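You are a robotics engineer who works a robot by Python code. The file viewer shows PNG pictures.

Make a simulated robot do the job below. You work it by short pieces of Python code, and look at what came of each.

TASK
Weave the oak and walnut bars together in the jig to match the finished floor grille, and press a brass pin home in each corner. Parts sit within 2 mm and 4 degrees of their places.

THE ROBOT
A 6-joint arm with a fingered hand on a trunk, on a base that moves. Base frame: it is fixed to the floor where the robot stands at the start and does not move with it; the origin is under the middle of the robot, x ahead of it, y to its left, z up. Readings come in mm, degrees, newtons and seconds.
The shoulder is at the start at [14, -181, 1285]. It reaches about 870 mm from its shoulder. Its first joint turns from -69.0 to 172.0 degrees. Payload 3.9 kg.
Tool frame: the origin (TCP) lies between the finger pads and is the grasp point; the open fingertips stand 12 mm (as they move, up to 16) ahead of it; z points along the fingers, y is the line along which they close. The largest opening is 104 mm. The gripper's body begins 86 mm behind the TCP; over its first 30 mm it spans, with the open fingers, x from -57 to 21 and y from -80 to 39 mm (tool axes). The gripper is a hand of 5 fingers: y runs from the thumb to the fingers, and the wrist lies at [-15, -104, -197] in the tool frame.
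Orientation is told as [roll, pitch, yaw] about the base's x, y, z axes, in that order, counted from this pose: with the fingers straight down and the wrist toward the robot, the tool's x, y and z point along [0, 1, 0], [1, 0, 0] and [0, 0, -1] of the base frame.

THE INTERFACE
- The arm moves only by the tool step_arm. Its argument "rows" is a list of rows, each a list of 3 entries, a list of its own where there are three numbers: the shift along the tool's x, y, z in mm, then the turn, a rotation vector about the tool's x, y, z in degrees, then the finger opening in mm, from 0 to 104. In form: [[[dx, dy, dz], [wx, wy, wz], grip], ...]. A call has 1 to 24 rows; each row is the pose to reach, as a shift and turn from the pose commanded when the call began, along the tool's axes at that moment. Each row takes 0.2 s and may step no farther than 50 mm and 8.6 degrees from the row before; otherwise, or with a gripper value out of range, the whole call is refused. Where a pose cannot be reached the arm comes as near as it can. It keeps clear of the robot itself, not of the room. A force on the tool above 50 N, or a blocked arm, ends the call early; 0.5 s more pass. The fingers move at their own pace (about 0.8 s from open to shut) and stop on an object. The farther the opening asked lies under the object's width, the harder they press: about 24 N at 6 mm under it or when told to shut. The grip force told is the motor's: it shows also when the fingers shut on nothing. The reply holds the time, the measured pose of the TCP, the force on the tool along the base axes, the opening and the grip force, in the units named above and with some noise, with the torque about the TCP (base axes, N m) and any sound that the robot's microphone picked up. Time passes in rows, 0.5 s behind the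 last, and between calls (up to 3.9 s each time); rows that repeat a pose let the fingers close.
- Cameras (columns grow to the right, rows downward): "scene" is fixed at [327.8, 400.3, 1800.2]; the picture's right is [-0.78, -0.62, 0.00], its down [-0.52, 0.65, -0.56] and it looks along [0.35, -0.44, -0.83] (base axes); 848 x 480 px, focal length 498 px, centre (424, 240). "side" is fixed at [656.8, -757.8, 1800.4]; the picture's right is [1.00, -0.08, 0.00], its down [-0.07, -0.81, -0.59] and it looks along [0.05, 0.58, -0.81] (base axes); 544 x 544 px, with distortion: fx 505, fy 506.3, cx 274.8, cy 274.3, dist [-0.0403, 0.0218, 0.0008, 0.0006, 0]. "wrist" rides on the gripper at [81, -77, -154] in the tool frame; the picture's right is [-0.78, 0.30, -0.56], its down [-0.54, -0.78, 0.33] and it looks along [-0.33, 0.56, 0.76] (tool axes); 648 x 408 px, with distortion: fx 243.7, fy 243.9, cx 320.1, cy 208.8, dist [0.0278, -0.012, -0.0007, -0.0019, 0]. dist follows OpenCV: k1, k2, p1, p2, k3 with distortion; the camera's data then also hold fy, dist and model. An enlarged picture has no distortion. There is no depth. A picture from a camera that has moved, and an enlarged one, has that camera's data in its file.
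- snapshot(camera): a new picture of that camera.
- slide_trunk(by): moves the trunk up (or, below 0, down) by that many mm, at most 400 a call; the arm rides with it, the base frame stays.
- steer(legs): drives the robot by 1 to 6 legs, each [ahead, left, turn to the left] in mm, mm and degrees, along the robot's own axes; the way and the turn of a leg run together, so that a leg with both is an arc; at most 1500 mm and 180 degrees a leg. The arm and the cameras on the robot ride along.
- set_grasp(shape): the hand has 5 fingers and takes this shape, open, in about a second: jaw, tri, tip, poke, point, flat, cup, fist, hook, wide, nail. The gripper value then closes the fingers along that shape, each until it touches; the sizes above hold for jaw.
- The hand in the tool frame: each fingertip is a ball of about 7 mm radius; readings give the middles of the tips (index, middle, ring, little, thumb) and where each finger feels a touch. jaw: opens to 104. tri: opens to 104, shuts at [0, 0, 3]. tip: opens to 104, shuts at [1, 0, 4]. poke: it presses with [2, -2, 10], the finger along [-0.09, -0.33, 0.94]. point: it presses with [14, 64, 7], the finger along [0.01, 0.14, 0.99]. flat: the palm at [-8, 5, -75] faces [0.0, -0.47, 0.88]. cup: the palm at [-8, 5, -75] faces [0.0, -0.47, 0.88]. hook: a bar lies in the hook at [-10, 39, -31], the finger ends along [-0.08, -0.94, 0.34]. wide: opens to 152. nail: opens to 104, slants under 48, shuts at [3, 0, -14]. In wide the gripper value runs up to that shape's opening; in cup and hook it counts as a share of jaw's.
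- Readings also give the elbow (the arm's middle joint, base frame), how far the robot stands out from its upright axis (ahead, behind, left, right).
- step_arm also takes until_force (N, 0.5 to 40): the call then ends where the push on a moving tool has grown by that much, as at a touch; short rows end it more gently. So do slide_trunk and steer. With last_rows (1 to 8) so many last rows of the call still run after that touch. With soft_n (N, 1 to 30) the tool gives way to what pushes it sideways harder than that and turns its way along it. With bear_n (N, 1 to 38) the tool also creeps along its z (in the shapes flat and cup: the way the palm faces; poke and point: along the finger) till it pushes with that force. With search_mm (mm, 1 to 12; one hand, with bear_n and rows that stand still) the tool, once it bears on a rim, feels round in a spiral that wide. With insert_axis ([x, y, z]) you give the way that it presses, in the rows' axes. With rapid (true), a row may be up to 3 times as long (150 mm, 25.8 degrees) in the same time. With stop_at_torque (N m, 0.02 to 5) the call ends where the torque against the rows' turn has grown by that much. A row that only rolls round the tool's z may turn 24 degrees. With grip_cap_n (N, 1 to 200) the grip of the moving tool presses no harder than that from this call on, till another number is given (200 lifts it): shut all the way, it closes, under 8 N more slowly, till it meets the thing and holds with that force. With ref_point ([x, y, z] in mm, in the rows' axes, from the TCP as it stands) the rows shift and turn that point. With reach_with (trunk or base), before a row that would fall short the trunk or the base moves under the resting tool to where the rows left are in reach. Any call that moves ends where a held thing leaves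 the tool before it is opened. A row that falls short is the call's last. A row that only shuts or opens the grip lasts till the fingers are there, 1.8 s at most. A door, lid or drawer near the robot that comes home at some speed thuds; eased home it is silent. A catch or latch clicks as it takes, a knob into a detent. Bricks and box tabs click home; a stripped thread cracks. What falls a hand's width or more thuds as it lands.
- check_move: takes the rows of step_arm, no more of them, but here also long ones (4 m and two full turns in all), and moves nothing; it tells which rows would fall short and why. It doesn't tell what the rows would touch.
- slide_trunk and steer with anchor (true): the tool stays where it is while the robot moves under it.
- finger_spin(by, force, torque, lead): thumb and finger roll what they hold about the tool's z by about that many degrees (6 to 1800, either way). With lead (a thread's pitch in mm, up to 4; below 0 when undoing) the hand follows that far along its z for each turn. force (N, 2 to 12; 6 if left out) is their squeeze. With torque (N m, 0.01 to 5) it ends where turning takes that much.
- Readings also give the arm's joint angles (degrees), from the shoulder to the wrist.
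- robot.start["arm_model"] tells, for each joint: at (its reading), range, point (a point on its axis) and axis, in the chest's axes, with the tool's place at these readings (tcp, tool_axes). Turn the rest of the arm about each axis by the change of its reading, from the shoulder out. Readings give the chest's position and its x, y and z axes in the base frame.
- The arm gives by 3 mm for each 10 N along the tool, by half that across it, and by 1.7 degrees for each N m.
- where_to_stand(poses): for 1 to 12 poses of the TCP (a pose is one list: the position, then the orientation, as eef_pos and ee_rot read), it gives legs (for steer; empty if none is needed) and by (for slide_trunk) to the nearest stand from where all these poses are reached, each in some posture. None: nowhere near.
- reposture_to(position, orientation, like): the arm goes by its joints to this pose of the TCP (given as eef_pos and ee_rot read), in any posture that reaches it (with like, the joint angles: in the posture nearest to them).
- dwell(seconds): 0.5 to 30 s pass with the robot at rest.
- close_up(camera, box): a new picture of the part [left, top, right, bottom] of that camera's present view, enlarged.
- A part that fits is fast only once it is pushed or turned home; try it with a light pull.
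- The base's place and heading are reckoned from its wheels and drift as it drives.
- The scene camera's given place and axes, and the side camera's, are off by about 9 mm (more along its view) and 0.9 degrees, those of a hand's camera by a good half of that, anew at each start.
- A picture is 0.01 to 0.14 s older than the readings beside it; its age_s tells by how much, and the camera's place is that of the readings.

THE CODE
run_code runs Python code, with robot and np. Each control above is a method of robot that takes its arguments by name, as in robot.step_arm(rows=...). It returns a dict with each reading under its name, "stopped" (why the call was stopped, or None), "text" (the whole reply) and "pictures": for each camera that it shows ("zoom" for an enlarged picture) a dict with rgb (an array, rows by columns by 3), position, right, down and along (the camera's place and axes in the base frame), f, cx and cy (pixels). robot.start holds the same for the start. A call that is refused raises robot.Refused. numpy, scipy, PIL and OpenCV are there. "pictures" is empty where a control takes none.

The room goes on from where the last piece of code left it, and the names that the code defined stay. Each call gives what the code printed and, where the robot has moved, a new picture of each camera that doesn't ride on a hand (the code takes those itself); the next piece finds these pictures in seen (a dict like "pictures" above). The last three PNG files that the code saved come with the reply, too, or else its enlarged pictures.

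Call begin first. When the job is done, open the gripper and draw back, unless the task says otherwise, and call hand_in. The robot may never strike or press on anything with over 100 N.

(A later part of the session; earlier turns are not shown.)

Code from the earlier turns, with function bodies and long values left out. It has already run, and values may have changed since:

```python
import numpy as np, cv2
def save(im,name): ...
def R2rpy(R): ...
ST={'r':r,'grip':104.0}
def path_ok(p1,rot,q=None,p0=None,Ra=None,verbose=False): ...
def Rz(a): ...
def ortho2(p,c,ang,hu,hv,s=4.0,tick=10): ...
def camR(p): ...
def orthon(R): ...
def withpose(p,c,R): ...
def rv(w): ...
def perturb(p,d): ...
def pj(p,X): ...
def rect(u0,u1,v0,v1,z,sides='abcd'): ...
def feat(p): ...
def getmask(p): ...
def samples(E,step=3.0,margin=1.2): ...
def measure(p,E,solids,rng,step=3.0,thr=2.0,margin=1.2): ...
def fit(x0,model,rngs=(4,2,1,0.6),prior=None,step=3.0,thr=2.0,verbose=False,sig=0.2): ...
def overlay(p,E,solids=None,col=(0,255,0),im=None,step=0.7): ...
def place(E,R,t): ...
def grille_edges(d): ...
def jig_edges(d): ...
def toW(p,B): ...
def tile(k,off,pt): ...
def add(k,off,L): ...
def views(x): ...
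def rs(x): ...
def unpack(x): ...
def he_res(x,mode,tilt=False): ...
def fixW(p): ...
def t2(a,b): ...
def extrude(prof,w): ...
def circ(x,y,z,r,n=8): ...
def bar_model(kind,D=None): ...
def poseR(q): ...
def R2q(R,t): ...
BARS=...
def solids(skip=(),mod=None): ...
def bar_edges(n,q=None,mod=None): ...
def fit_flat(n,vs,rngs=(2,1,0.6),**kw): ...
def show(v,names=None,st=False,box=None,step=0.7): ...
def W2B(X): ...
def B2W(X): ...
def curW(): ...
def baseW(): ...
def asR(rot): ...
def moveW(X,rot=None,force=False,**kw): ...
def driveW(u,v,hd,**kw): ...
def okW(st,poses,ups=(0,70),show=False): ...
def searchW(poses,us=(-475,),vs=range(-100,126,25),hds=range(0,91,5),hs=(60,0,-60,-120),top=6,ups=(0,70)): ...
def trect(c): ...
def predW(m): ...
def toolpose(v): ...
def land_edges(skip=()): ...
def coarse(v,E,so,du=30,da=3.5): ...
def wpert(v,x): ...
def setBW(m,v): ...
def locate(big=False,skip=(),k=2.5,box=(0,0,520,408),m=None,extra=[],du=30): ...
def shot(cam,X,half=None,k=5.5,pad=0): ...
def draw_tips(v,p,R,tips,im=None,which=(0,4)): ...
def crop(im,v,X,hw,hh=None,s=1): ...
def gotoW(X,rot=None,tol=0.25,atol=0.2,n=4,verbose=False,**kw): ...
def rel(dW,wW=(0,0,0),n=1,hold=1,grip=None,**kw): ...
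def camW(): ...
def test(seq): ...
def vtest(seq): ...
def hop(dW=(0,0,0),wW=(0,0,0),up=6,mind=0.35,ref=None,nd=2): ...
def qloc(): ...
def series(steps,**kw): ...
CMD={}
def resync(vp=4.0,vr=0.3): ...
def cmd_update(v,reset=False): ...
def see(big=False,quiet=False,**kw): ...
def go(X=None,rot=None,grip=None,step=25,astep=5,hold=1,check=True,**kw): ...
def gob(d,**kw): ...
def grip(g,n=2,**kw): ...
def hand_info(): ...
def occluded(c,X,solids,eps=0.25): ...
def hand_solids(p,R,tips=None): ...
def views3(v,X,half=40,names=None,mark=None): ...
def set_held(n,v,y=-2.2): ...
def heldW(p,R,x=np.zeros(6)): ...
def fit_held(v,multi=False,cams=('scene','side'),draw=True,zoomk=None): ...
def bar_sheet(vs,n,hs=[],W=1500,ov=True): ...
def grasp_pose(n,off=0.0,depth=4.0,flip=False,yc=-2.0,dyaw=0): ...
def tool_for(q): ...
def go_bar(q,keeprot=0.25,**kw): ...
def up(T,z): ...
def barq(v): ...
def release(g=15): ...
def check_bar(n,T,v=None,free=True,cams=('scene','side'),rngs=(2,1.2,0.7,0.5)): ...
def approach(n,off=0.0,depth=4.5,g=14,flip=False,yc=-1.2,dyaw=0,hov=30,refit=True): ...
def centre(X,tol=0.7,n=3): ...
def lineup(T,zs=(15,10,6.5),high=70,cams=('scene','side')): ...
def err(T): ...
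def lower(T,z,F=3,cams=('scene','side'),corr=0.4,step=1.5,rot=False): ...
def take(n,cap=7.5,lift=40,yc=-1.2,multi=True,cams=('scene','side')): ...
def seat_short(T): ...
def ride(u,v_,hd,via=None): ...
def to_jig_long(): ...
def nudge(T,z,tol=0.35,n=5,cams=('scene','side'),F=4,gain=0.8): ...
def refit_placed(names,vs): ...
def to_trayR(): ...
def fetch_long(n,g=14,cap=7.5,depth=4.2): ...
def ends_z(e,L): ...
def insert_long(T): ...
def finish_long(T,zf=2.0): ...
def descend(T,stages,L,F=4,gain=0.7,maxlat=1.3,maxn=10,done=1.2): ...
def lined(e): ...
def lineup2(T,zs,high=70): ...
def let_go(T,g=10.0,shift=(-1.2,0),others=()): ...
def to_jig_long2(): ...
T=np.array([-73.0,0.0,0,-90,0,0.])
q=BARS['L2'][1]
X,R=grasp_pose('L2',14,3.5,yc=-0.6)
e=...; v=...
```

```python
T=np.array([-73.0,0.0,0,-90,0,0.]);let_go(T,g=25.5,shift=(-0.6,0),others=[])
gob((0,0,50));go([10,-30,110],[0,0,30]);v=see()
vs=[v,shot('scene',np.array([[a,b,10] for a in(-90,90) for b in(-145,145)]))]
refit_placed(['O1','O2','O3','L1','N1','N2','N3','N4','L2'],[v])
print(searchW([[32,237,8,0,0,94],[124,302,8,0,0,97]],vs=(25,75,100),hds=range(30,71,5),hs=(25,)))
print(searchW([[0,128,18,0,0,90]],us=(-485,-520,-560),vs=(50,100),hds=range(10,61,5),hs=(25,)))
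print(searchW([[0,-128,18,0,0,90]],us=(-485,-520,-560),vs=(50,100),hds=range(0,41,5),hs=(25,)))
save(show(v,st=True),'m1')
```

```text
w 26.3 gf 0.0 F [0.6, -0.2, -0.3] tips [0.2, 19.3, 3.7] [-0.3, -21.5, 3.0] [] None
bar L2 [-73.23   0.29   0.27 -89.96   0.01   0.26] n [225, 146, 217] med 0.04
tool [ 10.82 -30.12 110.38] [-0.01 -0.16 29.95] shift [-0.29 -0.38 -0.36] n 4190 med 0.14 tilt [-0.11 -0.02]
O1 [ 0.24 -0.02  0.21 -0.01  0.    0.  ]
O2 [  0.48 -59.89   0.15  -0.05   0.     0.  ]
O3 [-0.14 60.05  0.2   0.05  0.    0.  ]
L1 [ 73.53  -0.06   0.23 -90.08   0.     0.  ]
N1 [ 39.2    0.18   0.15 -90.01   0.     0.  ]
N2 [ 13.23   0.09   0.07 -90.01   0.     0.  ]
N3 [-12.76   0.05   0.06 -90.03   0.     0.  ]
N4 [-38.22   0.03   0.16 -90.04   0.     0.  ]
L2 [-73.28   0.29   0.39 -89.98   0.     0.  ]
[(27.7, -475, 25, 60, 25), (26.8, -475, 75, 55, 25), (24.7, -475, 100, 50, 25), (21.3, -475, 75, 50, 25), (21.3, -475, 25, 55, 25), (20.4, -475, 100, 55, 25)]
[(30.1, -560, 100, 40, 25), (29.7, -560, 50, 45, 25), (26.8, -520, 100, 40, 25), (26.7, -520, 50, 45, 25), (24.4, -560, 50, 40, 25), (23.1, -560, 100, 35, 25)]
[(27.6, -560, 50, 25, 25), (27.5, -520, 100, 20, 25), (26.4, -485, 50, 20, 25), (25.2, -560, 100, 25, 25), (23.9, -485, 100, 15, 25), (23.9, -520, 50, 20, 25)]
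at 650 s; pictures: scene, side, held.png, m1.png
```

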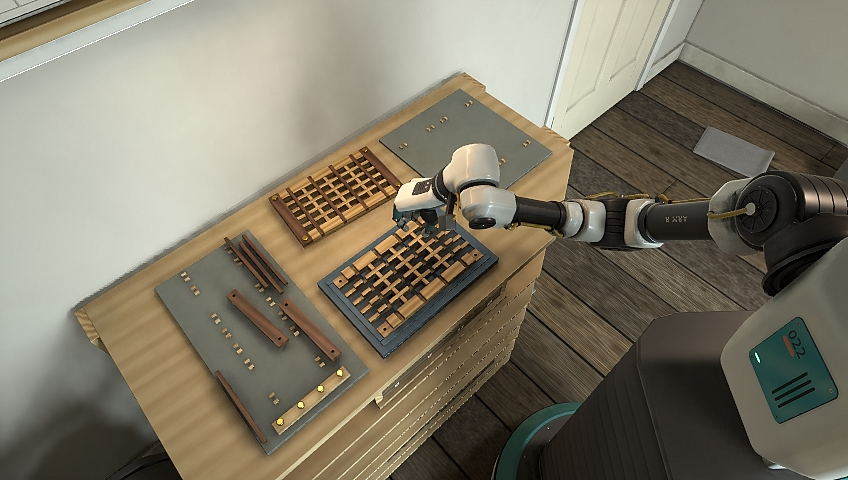

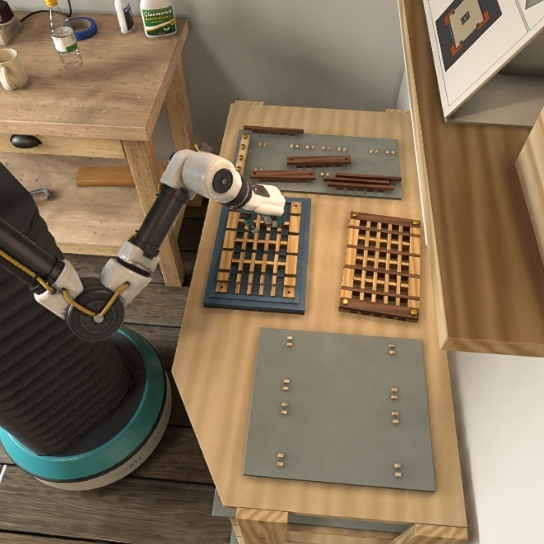

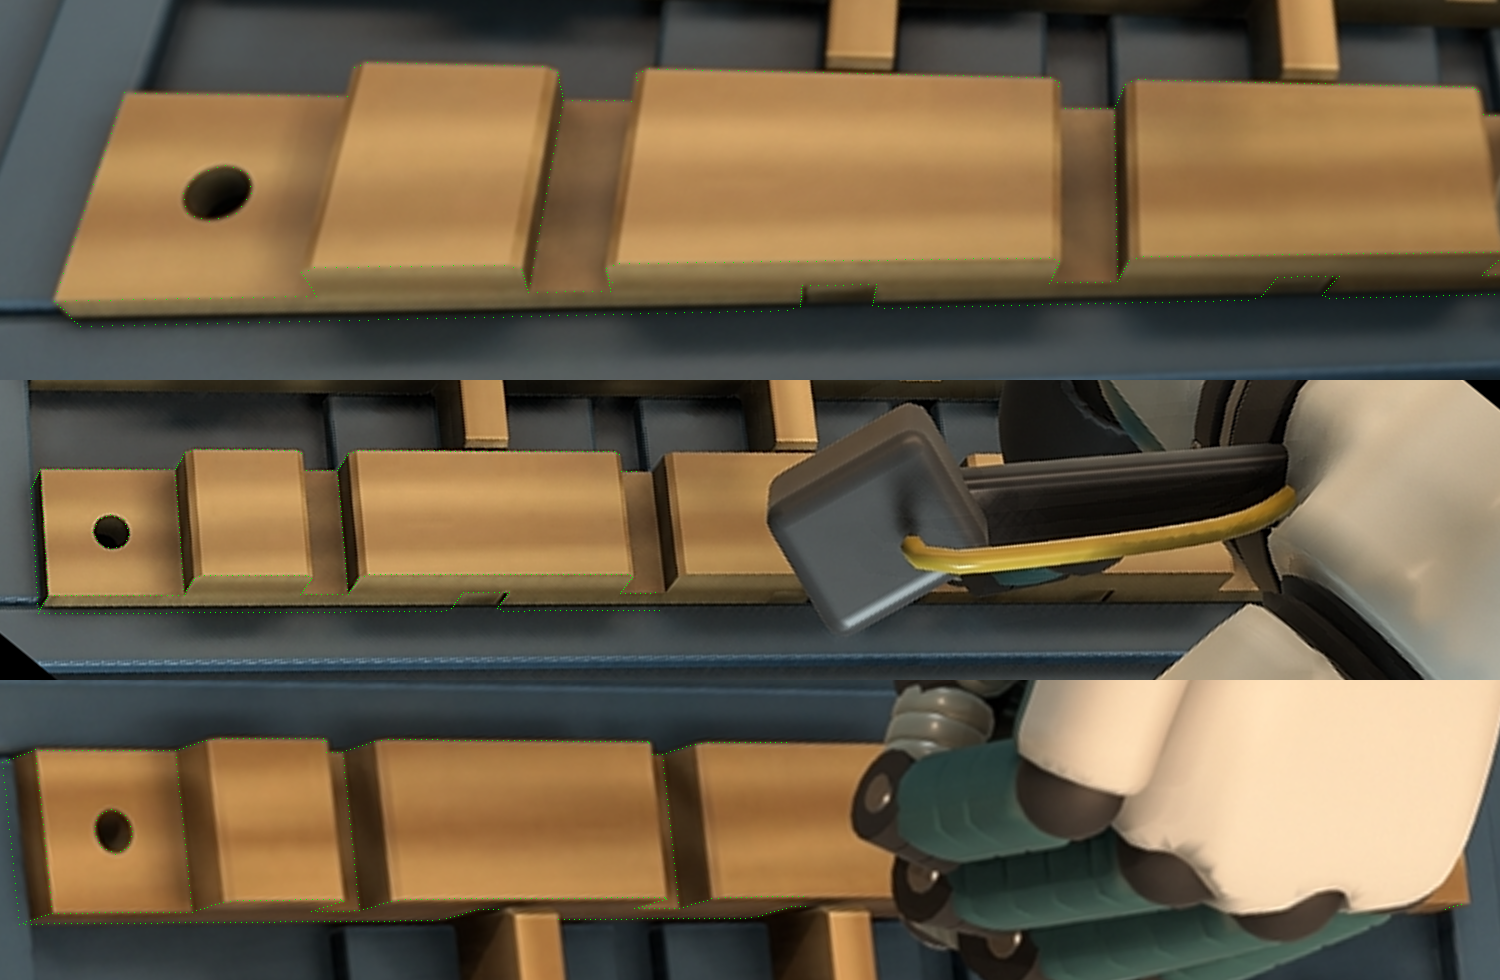

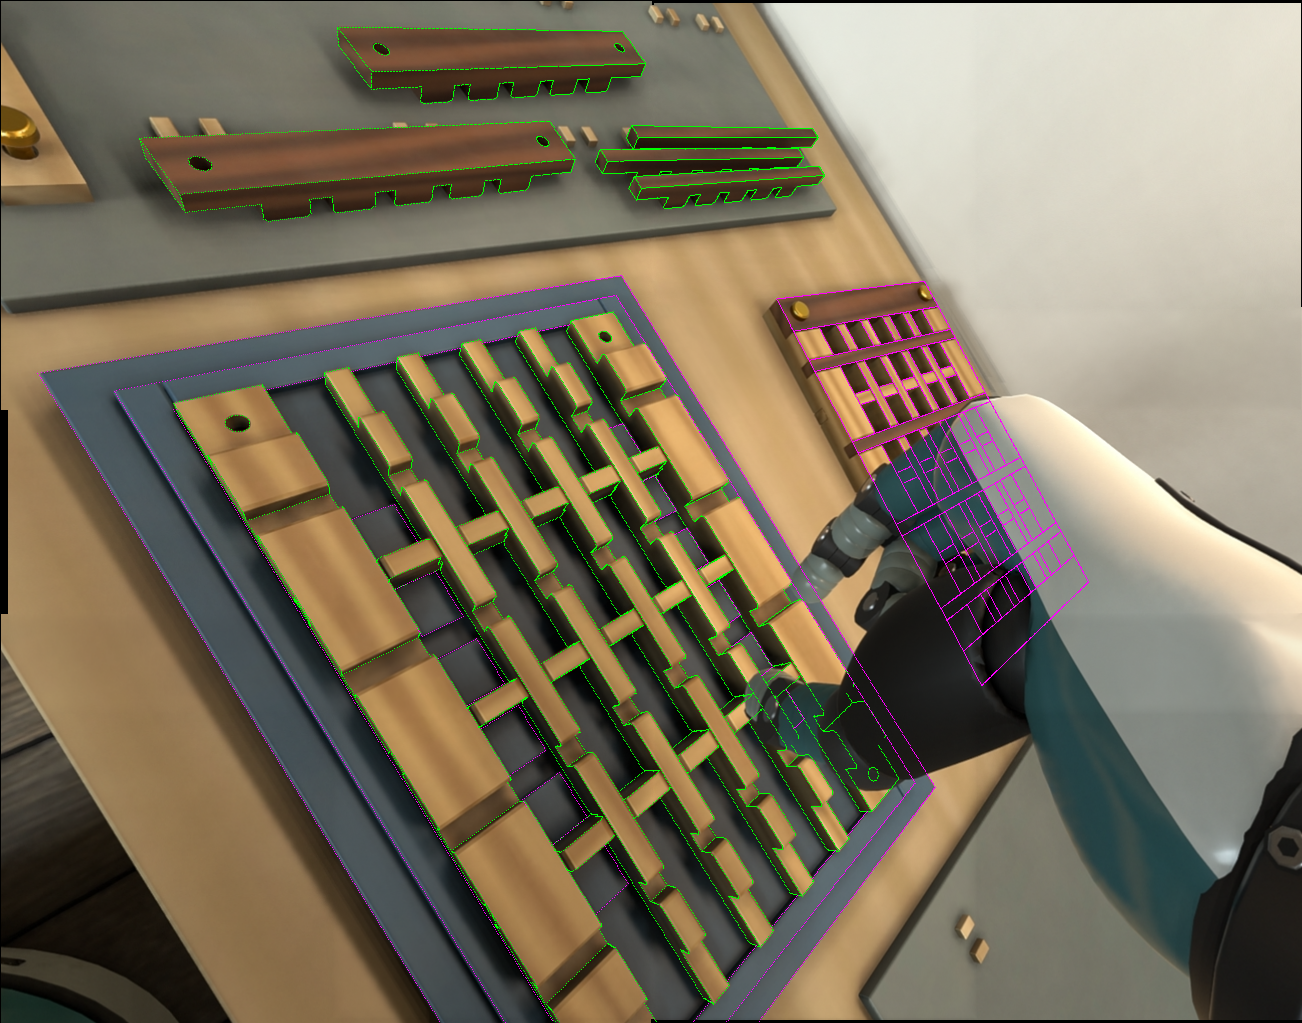

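```python
print(okW((-490,95,43,25),[[32,237,8,0,0,94],[0,128,18,0,0,90]],ups=(0,70),show=True))
go([20,-10,120],[0,0,60]);v=ride(-540,60,45);v=ride(-490,95,43)
go([40,200,100],[0,0,85],grip=31)
approach('E2',off=0,g=31,depth=4.2,yc=-0.8);centre(ST['X'],tol=0.6)
r=grip(0,n=2,grip_cap_n=7.5);take('E2',cap=10,yc=-0.8,cams=('side',))
```

```text
[ 32. 237. 886.   0.   0.  94.] [ 15.  20.   0.  99.  48. -86. -43.] 0.0 93 [-201.  -38. 1018.]
[ 32. 237. 956.   0.   0.  94.] [ 18.  24.   0. 107.  52. -94. -35.] 0.0 81 [-177.  -42. 1032.]
[  0. 128. 896.   0.   0.  90.] [-10.  48.   0. 117.  66. -65. -30.] 0.0 59 [-195. -212. 1089.]
[  0. 128. 966.   0.   0.  90.] [-12.  66.   0. 125.  74. -57. -18.] 0.3 31 [-151. -246. 1173.]
15.817761648456159
base [181.7, 125.9, 31.4] None
w 25.2 gf 0.0 F [-0.1, -0.5, -0.9] tips [0.2, 19.3, 3.7] [-0.4, -20.3, 3.2] [] None
coarse [768.4  -0.2   3.   -2. ] second [451.9  -0.5  28.   -2. ]
tool [ 97.   135.04 119.65] [-0.11  0.15 55.49] shift [-2.71  2.59  0.87] n 2639 med 0.12 tilt [-0.07  0.16]
baseW [-541.72   58.84   44.79]
base [240.6, 148.8, 29.9] None
w 25.2 gf 0.0 F [-0.2, 0.1, 0.2] tips [0.2, 19.3, 3.7] [-0.4, -20.3, 3.2] [] None
coarse [749.5   0.   -0.5   0.5] second [444.8  -0.5  26.    0. ]
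tool [150.69 150.83 119.69] [-0.14  0.15 53.66] shift [ 0.77 -0.71 -1.56] n 2245 med 0.13 tilt [ 0.01 -0.06]
baseW [-489.2    95.61   43.16]
refit [-0.11 -0.04  0.04  0.05  0.    0.  ] 172 0.07
hover err [-0.62 -0.27 14.59]
w 29.7 gf 0.0 F [-0.5, -0.1, -0.3] tips [0.4, 21.0, 4.3] [0.5, -22.9, 3.1] [] None
grasp err [ 0.   -0.68 -0.2 ] [-0.24  0.17 94.14]
centre [-0.01 -0.71 -0.19]
centre [ 0.   -0.72 -0.19]
centre [-0.01 -0.71 -0.19]
w 18.2 gf 10.3 F [0.6, -0.9, -0.2] tips [-0.3, 18.0, 4.5] [0.7, -16.7, 3.7] ['touch: [[-0.3, 11.5, 3.9], -, -, -, [-0.3, -11.8, 3.3]]'] None
w 18.0 gf 10.0 F [-0.2, -1.2, -0.1] tips [-0.3, 18.0, 4.5] [0.7, -16.7, 3.7] ['touch: [[0.1, 13.6, 4.7], -, -, -, [-0.3, -10.2, 2.3]]'] None
w 18.0 gf 10.1 F [-0.7, -1.1, -0.6] tips [-0.3, 18.0, 4.5] [0.7, -16.7, 3.7] ['touch: [[0.4, 12.9, 3.8], -, -, -, [-0.2, -10.7, 3.1]]'] None
held E2 q [ 32.5  237.48  29.27   3.78   0.06  -0.33] dx [ 0.33  0.87 -0.24  0.32  0.05  0.17] n [126, 124] med 0.04 sd [0.09 0.17 0.27 0.49 0.25 0.15]
in hand [ 0.75 -0.01 17.48 -0.38  0.29 -0.15]
at 677 s; pictures: scene, side, held.png
```

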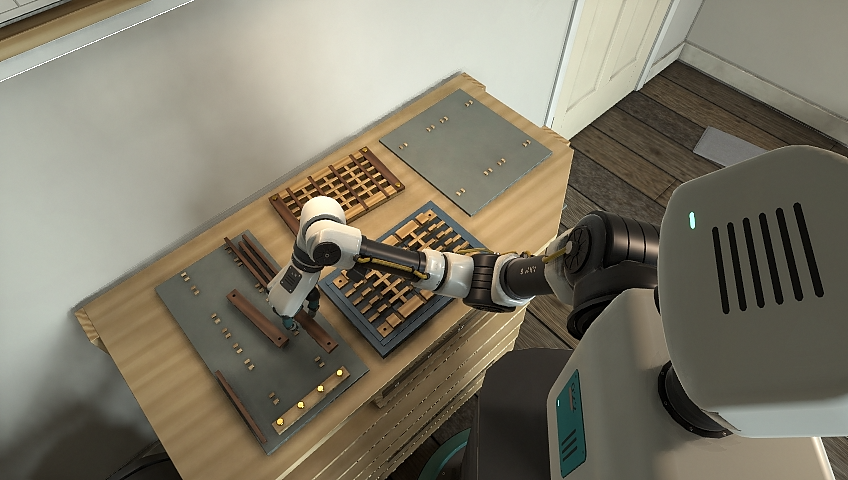

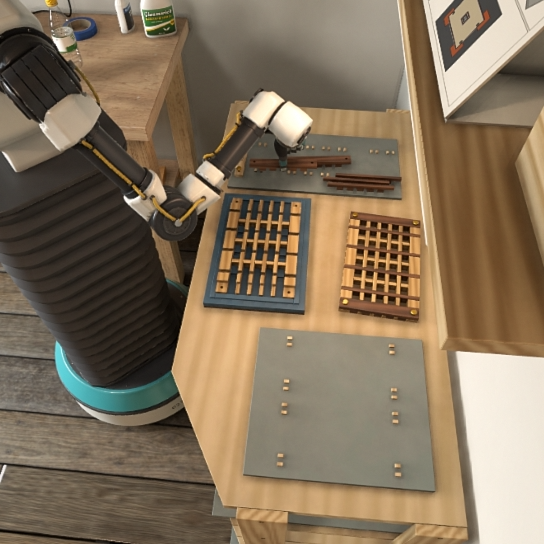

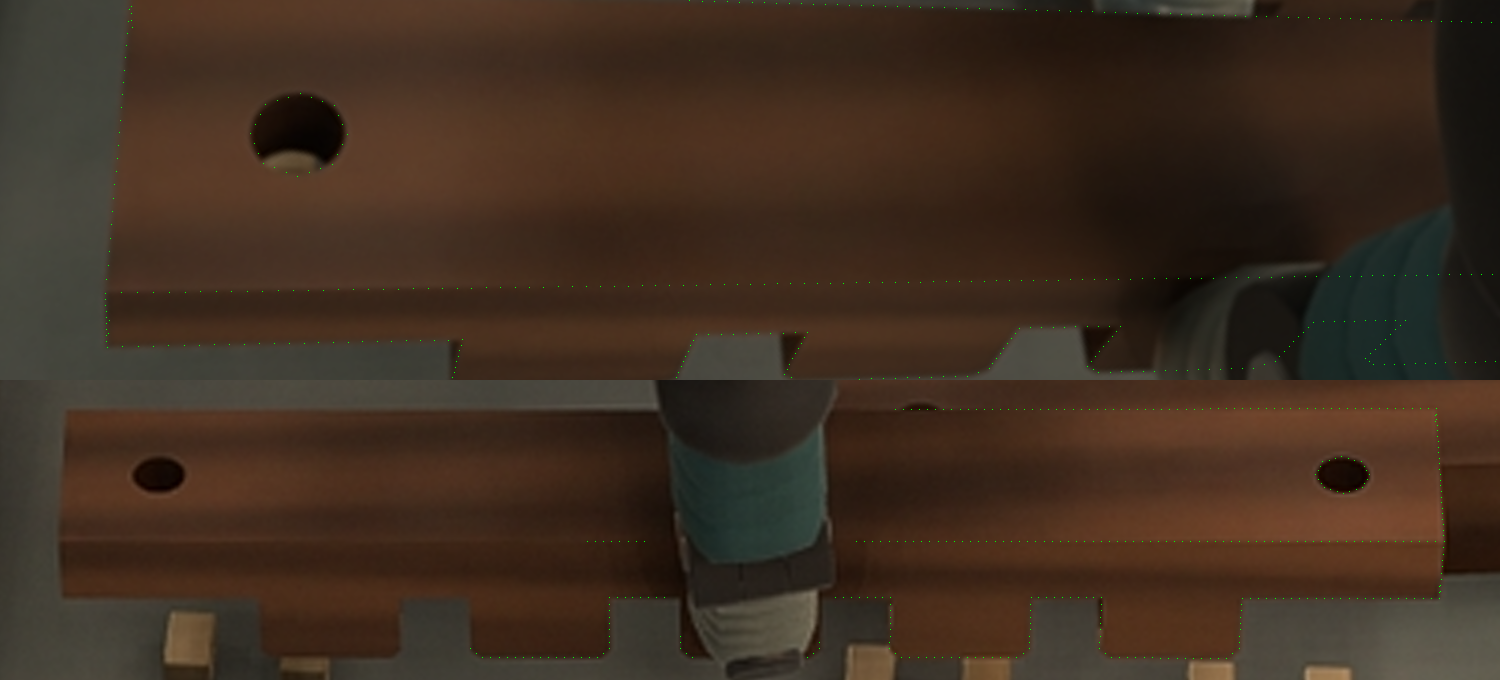

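```python
go([45,215,90],[0,0,94]);v=ride(-490,95,35)
T=np.array([0.25,128.15,0,0,0,0.]);e=lineup2(T,(32,26,22),high=60)
if lined(e): print(descend(T,[14,11,6.2],85,gain=0.45,done=7.4))
```

```text
base [241.1, 147.6, 22.0] None
w 18.0 gf 10.6 F [-0.1, 0.9, 0.4] tips [-0.3, 18.0, 4.5] [0.7, -16.7, 3.7] ['touch: [[-0.4, 12.5, 4.3], -, -, -, [0.1, -11.0, 3.0]]'] None
coarse [742.    0.2   1.    1.5] second [456.5   0.5 -24.    2. ]
tool [ 55.54 139.34  89.05] [-0.03  0.18 86.03] shift [-0.66 -1.97 -0.4 ] n 1914 med 0.12 tilt [ 0.02 -0.03]
baseW [-489.27   96.42   34.93]
lined up [-0.21 -0.19 22.45 -0.29  0.27  0.05]
aim 14 err [-0.48  0.62 13.27 -0.31  0.31  0.03] F [0.9, -0.2, -0.8] None
aim 11 err [-0.2   0.49 10.98 -0.3   0.3   0.03] F [1.0, 0.8, 0.1] None
aim 6.2 err [-0.34 -0.3   6.47 -0.17  0.    0.2 ] F [0.4, -0.3, -0.5] None
True
at 698 s; pictures: scene, side, held.png
```

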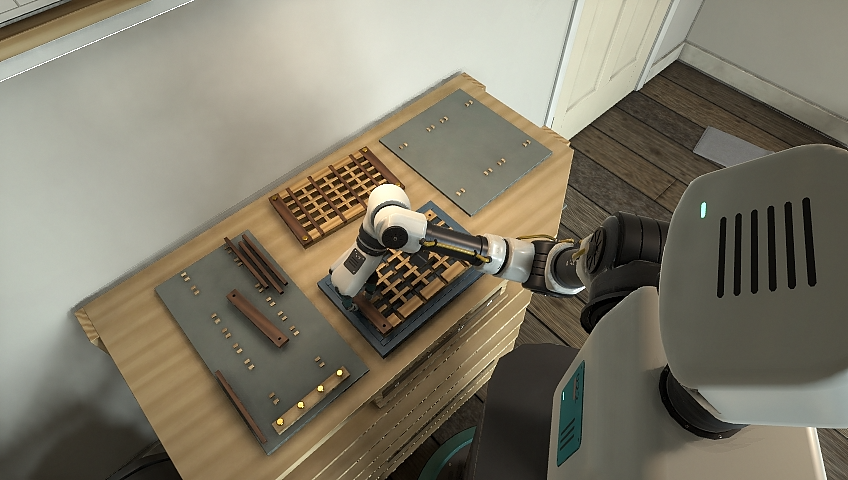

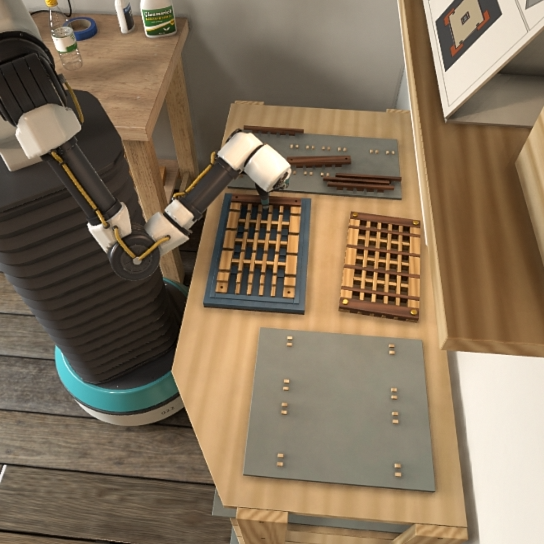

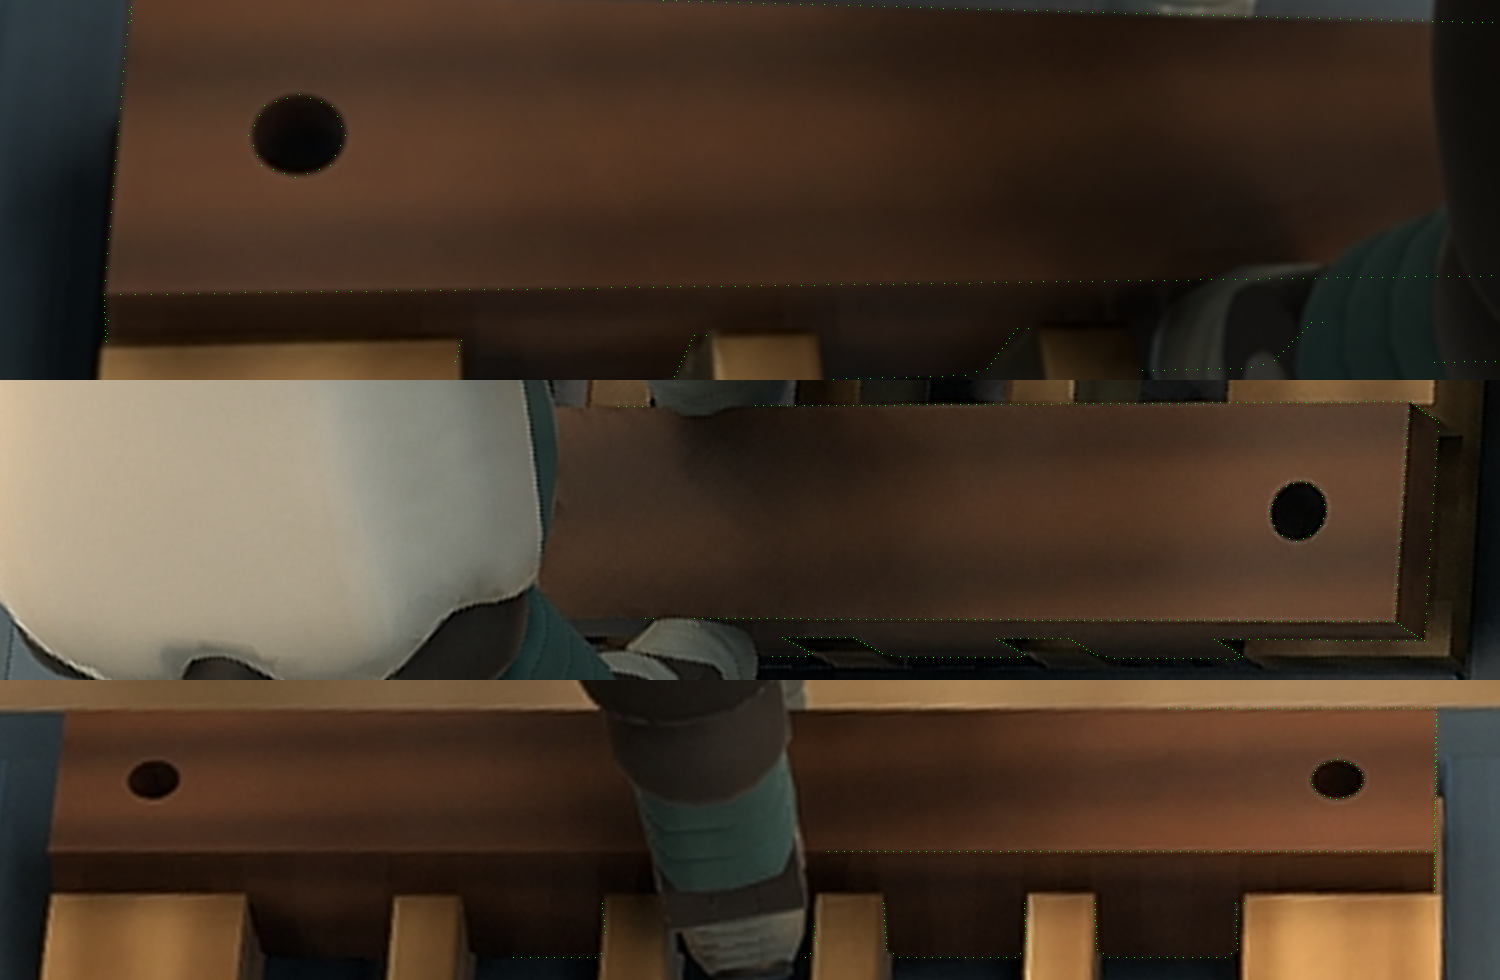

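```python
T[1]=128.0
if descend(T,[2.7,-0.3],85,gain=0.45,maxn=5): let_go(T,g=28,shift=(0,0),others=['L1','L2'])
hand_info()
```

```text
aim 2.7 err [ 0.11 -0.22  2.44 -0.18 -0.13  0.09] F [0.3, 0.2, -0.2] None
aim -0.3 err [ 0.29 -0.21  0.48 -0.06  0.32  0.16] F [0.9, -0.6, 1.1] None
w 26.6 gf 0.1 F [0.4, -0.2, 0.9] tips [0.0, 22.2, 4.1] [-0.5, -21.5, 3.1] [] None
bar E2 [  0.54 127.23   0.17  -0.03   0.11   0.08] n [124, 160, 176] med 0.10
L1 [ 73.59  -0.34   0.13 -89.99   0.     0.  ]
L2 [-73.28  -0.39   0.14 -90.     0.     0.  ]
w 26.6 gf 0.0 F [0.0, 0.3, -0.4] tips [0.0, 22.2, 4.1] [-0.5, -21.5, 3.1] [] None
at 706 s; pictures: scene, side, held.png
```

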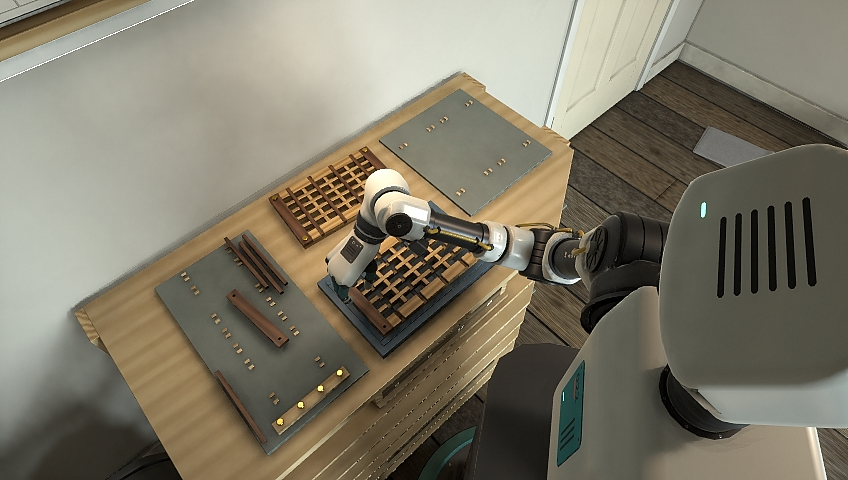

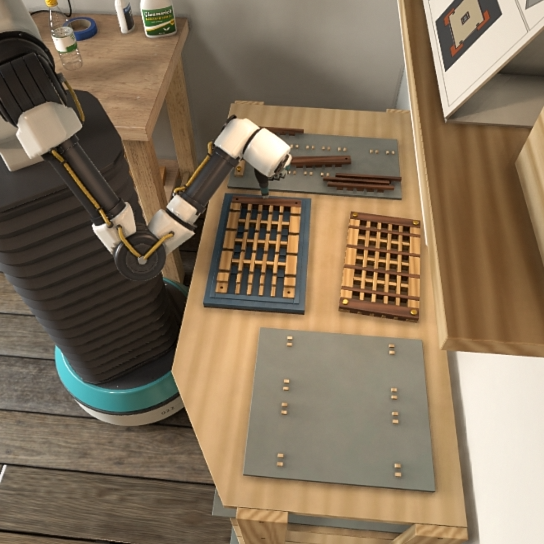

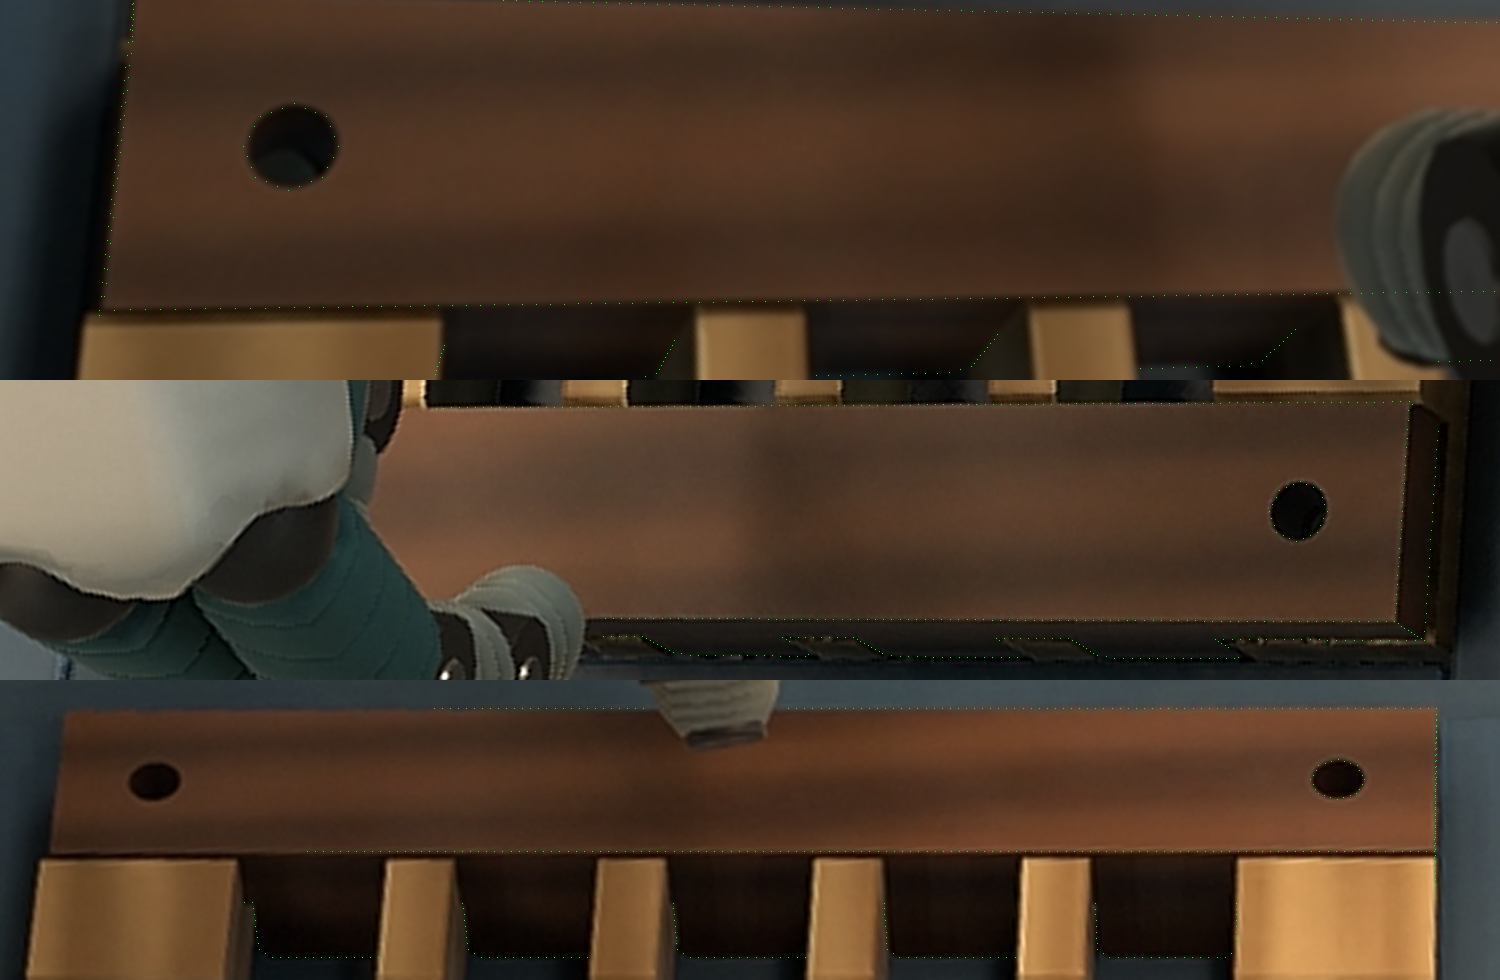

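```python
gob((0,0,50));go([60,170,110],[0,0,80]);v=ride(-490,95,53)
approach('E1',off=0,g=31,depth=4.2,yc=-0.6);centre(ST['X'])
r=grip(0,n=2,grip_cap_n=7.5);take('E1',cap=10,yc=-0.6,cams=('side',))
gob((0,0,60));go([90,260,115],[0,0,100]);v=ride(-490,95,17)
T=np.array([0.3,-128.3,0,0,0,0.]);e=lineup2(T,(32,26,22),high=70)
if lined(e): print(descend(T,[14,11,6.2],85,gain=0.45,done=7.4))
```

```text
base [239.4, 146.4, 39.1] None
w 26.6 gf 0.1 F [-1.0, 0.0, -0.4] tips [0.0, 22.2, 4.1] [-0.5, -21.5, 3.1] [] None
coarse [346.3  -0.8   1.5  -5. ] second [224.9  -0.5  14.   -4. ]
tool [ 10.37 337.37 109.13] [-0.1   0.15 98.37] shift [-1.9   6.22 -1.51] n 443 med 0.14 tilt [-0.05 -0.  ]
baseW [-488.43   93.55   52.87]
refit [-0.22 -0.07  0.04 -0.05  0.    0.  ] 165 0.07
hover err [-0.14 -0.05 14.76]
w 29.2 gf 0.1 F [0.1, 0.1, 0.4] tips [-0.8, 23.2, 3.7] [0.0, -23.5, 3.0] [] None
grasp err [0.04 0.09 1.02] [-0.17  0.22 96.7 ]
centre [0.07 0.2  0.06]
w 15.1 gf 9.7 F [0.2, -0.2, 0.3] tips [0.9, 16.1, 5.7] [0.2, -18.1, 3.7] ['touch: [[0.7, 12.0, 5.5], -, -, -, [1.2, -12.5, 3.0]]'] None
w 15.2 gf 10.2 F [-0.2, -0.3, 0.1] tips [0.9, 16.1, 5.7] [0.2, -18.1, 3.7] ['touch: [[1.7, 12.5, 5.4], -, -, -, [0.3, -12.2, 2.5]]'] None
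w 15.2 gf 9.8 F [0.1, 0.2, -0.6] tips [0.9, 16.1, 5.7] [1.8, -17.8, 2.8] ['touch: [[0.8, 11.1, 5.4], -, -, -, [2.2, -13.4, 3.5]]'] None
held E1 q [121.95 300.32  30.05   6.54   0.67  -1.64] dx [ 0.55 -0.28  0.03  1.58  0.68  0.36] n [128, 143] med 0.05 sd [0.1  0.15 0.21 0.43 0.19 0.14]
in hand [ 1.26 -1.29 18.03 -0.16  0.85 -1.36]
base [241.1, 148.2, 5.3] None
w 17.9 gf 9.8 F [-0.6, -0.2, -0.4] tips [1.4, 15.8, 4.9] [0.9, -19.1, 2.8] ['touch: [[0.9, 10.4, 4.0], -, -, -, [1.0, -12.8, 3.3]]'] None
coarse [786.8   1.8   6.5  13. ] second [542.3   1.5  32.   14. ]
tool [  78.36 -108.83  115.44] [-0.23 -0.02 64.23] shift [ -5.75 -16.31  -0.44] n 3637 med 0.17 tilt [ 0.01 -0.04]
baseW [-487.54   95.1    17.43]
lined up [-0.36 -0.7  21.97  0.38  0.22  0.56]
aim 14 err [ 0.33 -0.49 14.22  0.28  0.27  0.6 ] F [0.9, 0.1, -1.1] None
aim 11 err [-0.92 -0.57 11.44 -0.71  0.51  1.12] F [-0.3, 0.0, -0.4] None
aim 6.2 err [-0.7   0.07  5.9  -0.32  0.24  1.24] F [0.2, 0.0, -0.8] None
True
at 749 s; pictures: scene, side, held.png
```

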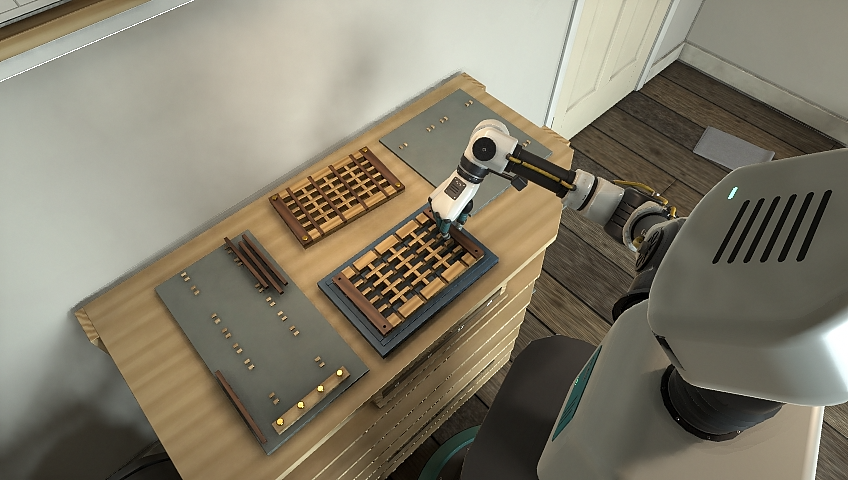

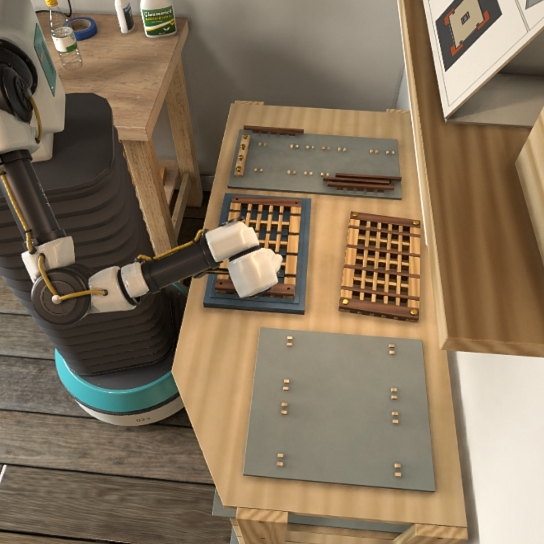

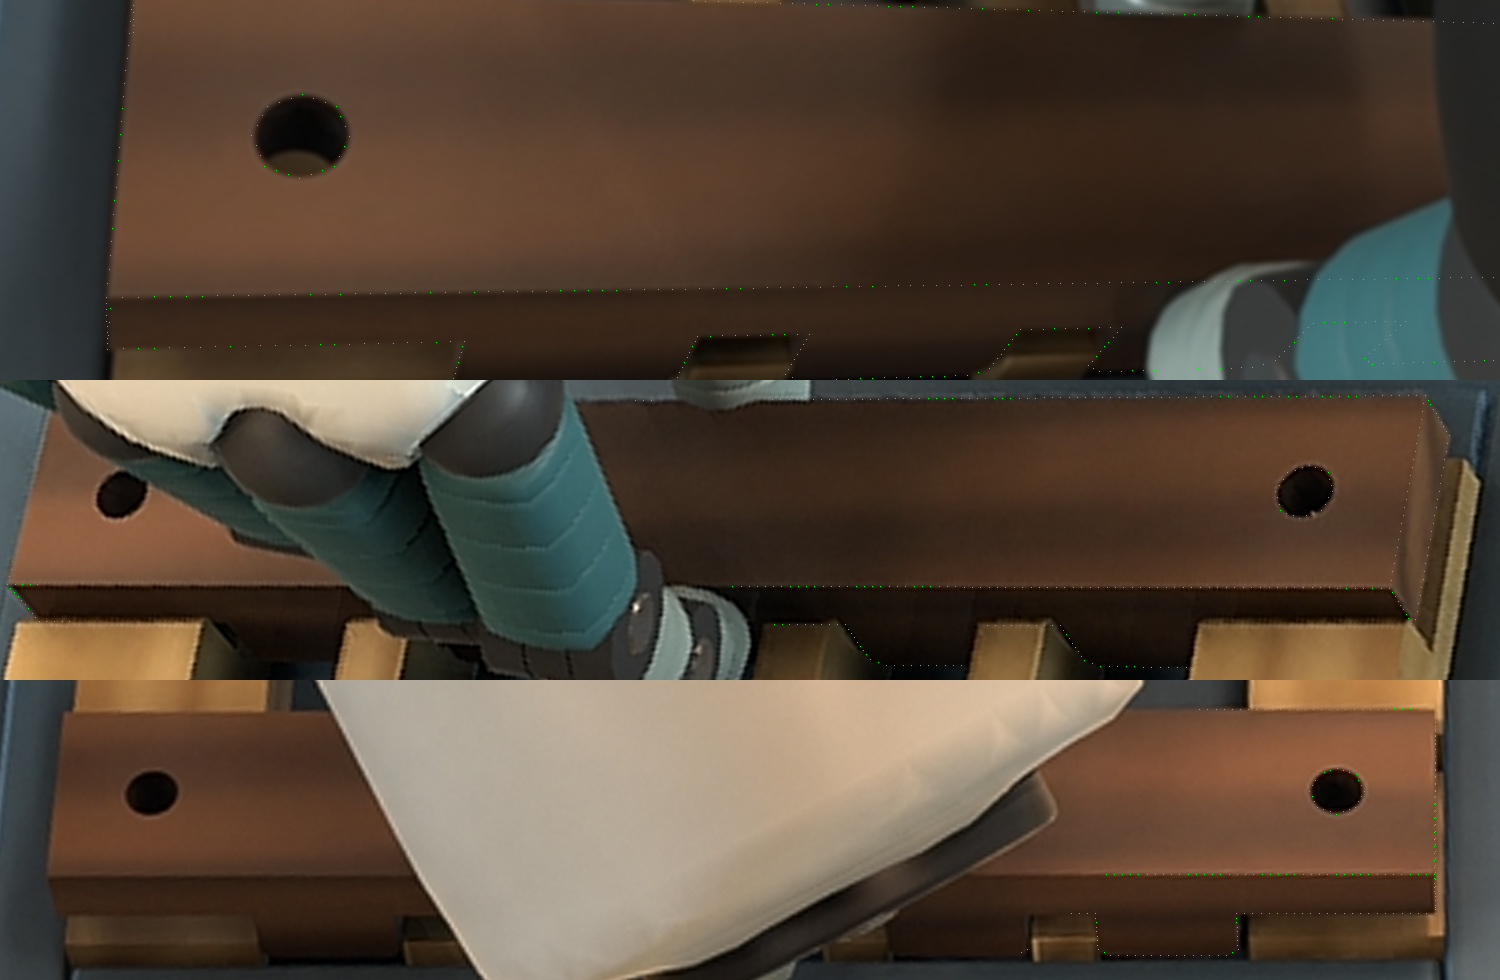

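```python
T[:2]=[0.1,-127.9]
if descend(T,[2.7,-0.3],85,gain=0.5,maxn=5): let_go(T,g=28,shift=(0,0),others=['L1','L2','N1','N2','N3','N4'])
hand_info()
```

```text
aim 2.7 err [-0.23 -0.1   3.09 -0.2   1.24  1.26] F [0.5, 0.4, -0.2] None
aim -0.3 err [ 0.37  0.23  0.86 -0.17  0.38  1.69] F [0.0, -0.2, 3.6] None
aim -0.3 err [ 0.36  0.2   0.84 -0.19  0.37  1.64] F [0.2, -0.2, 5.8] None
  (cmd off by [0.41 0.05 3.03] )
aim -0.3 err [ 0.36  0.12  0.8  -0.21  0.34  1.44] F [0.0, 0.5, 8.7] None
  (cmd off by [ 0.55 -0.04  3.61] )
aim -0.3 err [ 0.37  0.01  0.75 -0.24  0.31  1.15] F [-0.4, 0.1, 9.6] None
w 17.3 gf 10.2 F [1.1, -0.1, 10.0] tips [0.1, 15.4, 4.2] [0.6, -18.4, 3.3] ['touch: [[0.5, 10.9, 3.7], -, -, -, [2.8, -17.3, 6.9]]'] None
at 755 s; pictures: scene, side, held.png
```

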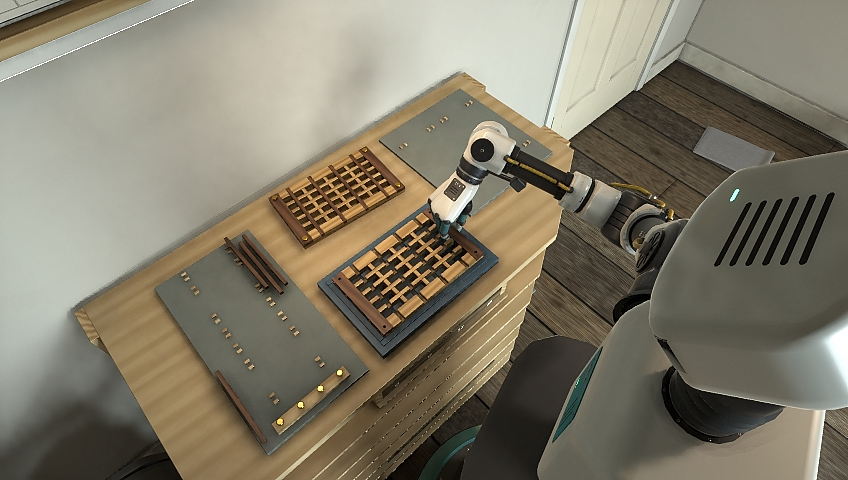

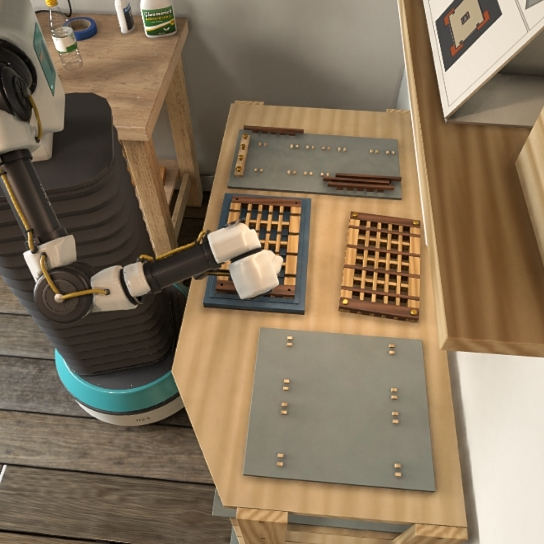

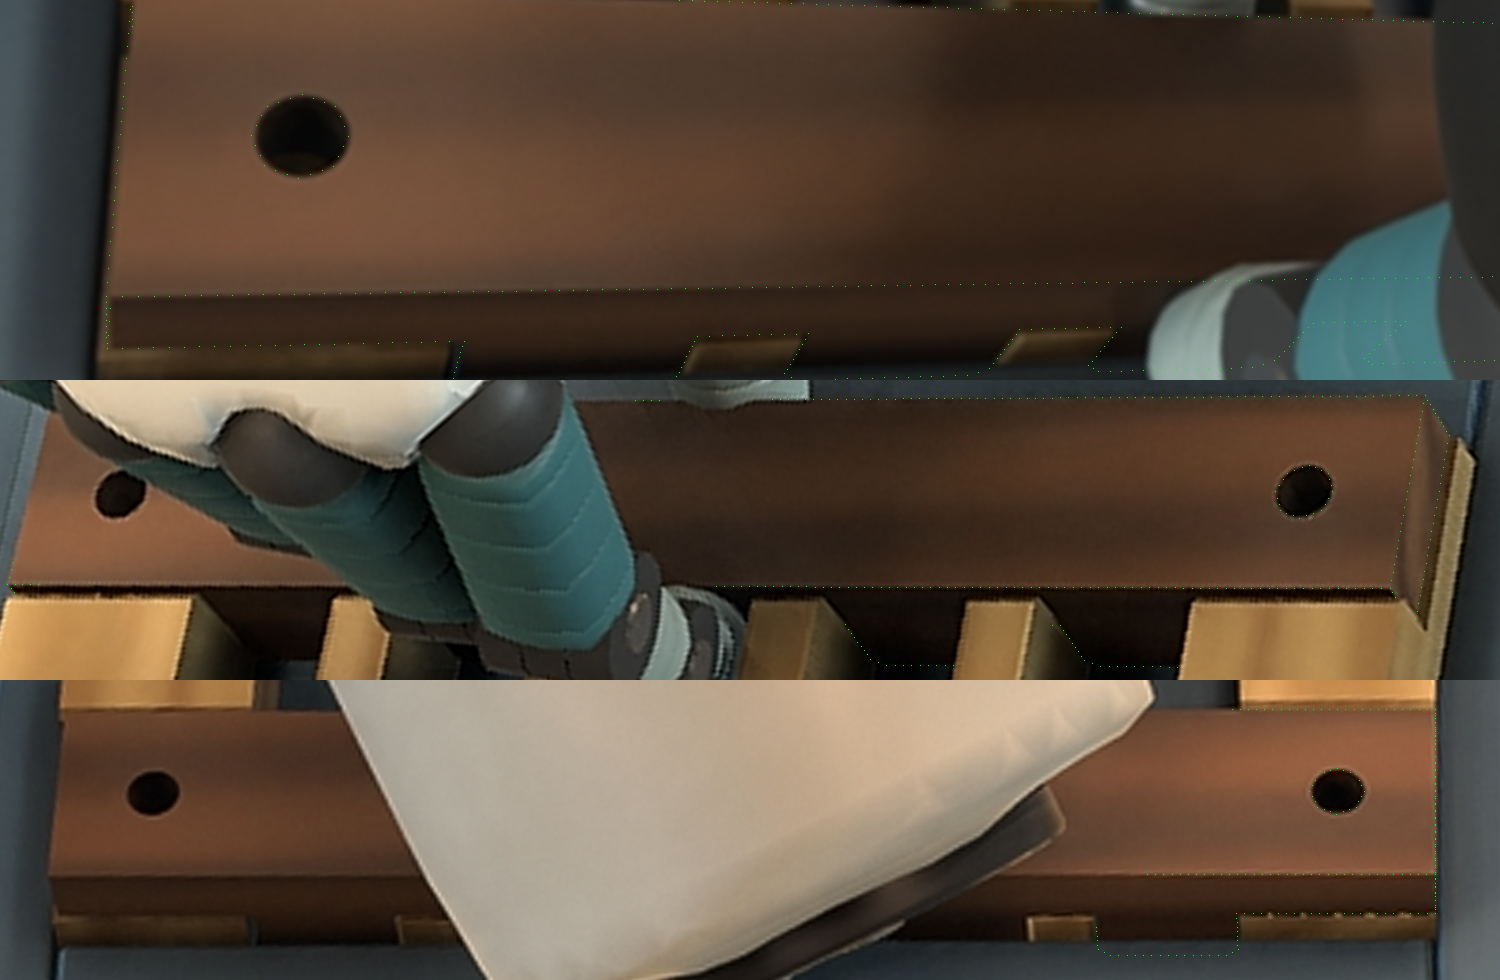

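```python
r=gob((0,0,3.2),step=1.5);hand_info();v=see(quiet=True);cmd_update(v,True);fit_held(v,draw=False)
let_go(T,g=28,shift=(0,0),others=['L1','L2','N1','N2','N3','N4'])
```

```text
w 17.1 gf 10.1 F [0.9, -1.4, 4.2] tips [0.1, 15.4, 4.2] [0.6, -18.4, 3.3] ['touch: [[-0.2, 11.5, 3.3], -, -, -, [2.3, -15.2, 6.2]]'] None
held E1 q [   0.13 -127.63    0.9    -0.13    0.41    1.54] dx [-0.27 -0.14  0.04 -0.23  0.09 -0.13] n [119, 106, 73] med 0.09 sd [0.09 0.08 0.13 0.48 0.12 0.07]
w 28.2 gf 0.1 F [0.0, -0.4, -0.1] tips [0.2, 21.1, 4.2] [0.5, -21.9, 2.5] [] None
bar E1 [   0.63 -127.41    0.26   -0.09    0.08    0.51] n [135, 162, 135] med 0.07
L1 [ 73.52   0.03   0.19 -89.97   0.     0.  ]
L2 [-73.21   0.18   0.3  -89.93   0.     0.  ]
N1 [ 39.34   0.05   0.17 -90.     0.     0.  ]
N2 [ 13.46   0.12   0.2  -90.05   0.     0.  ]
N3 [-12.69   0.1    0.19 -89.98   0.     0.  ]
N4 [-38.58   0.16   0.19 -90.     0.     0.  ]
at 763 s; pictures: scene, side, held.png
```

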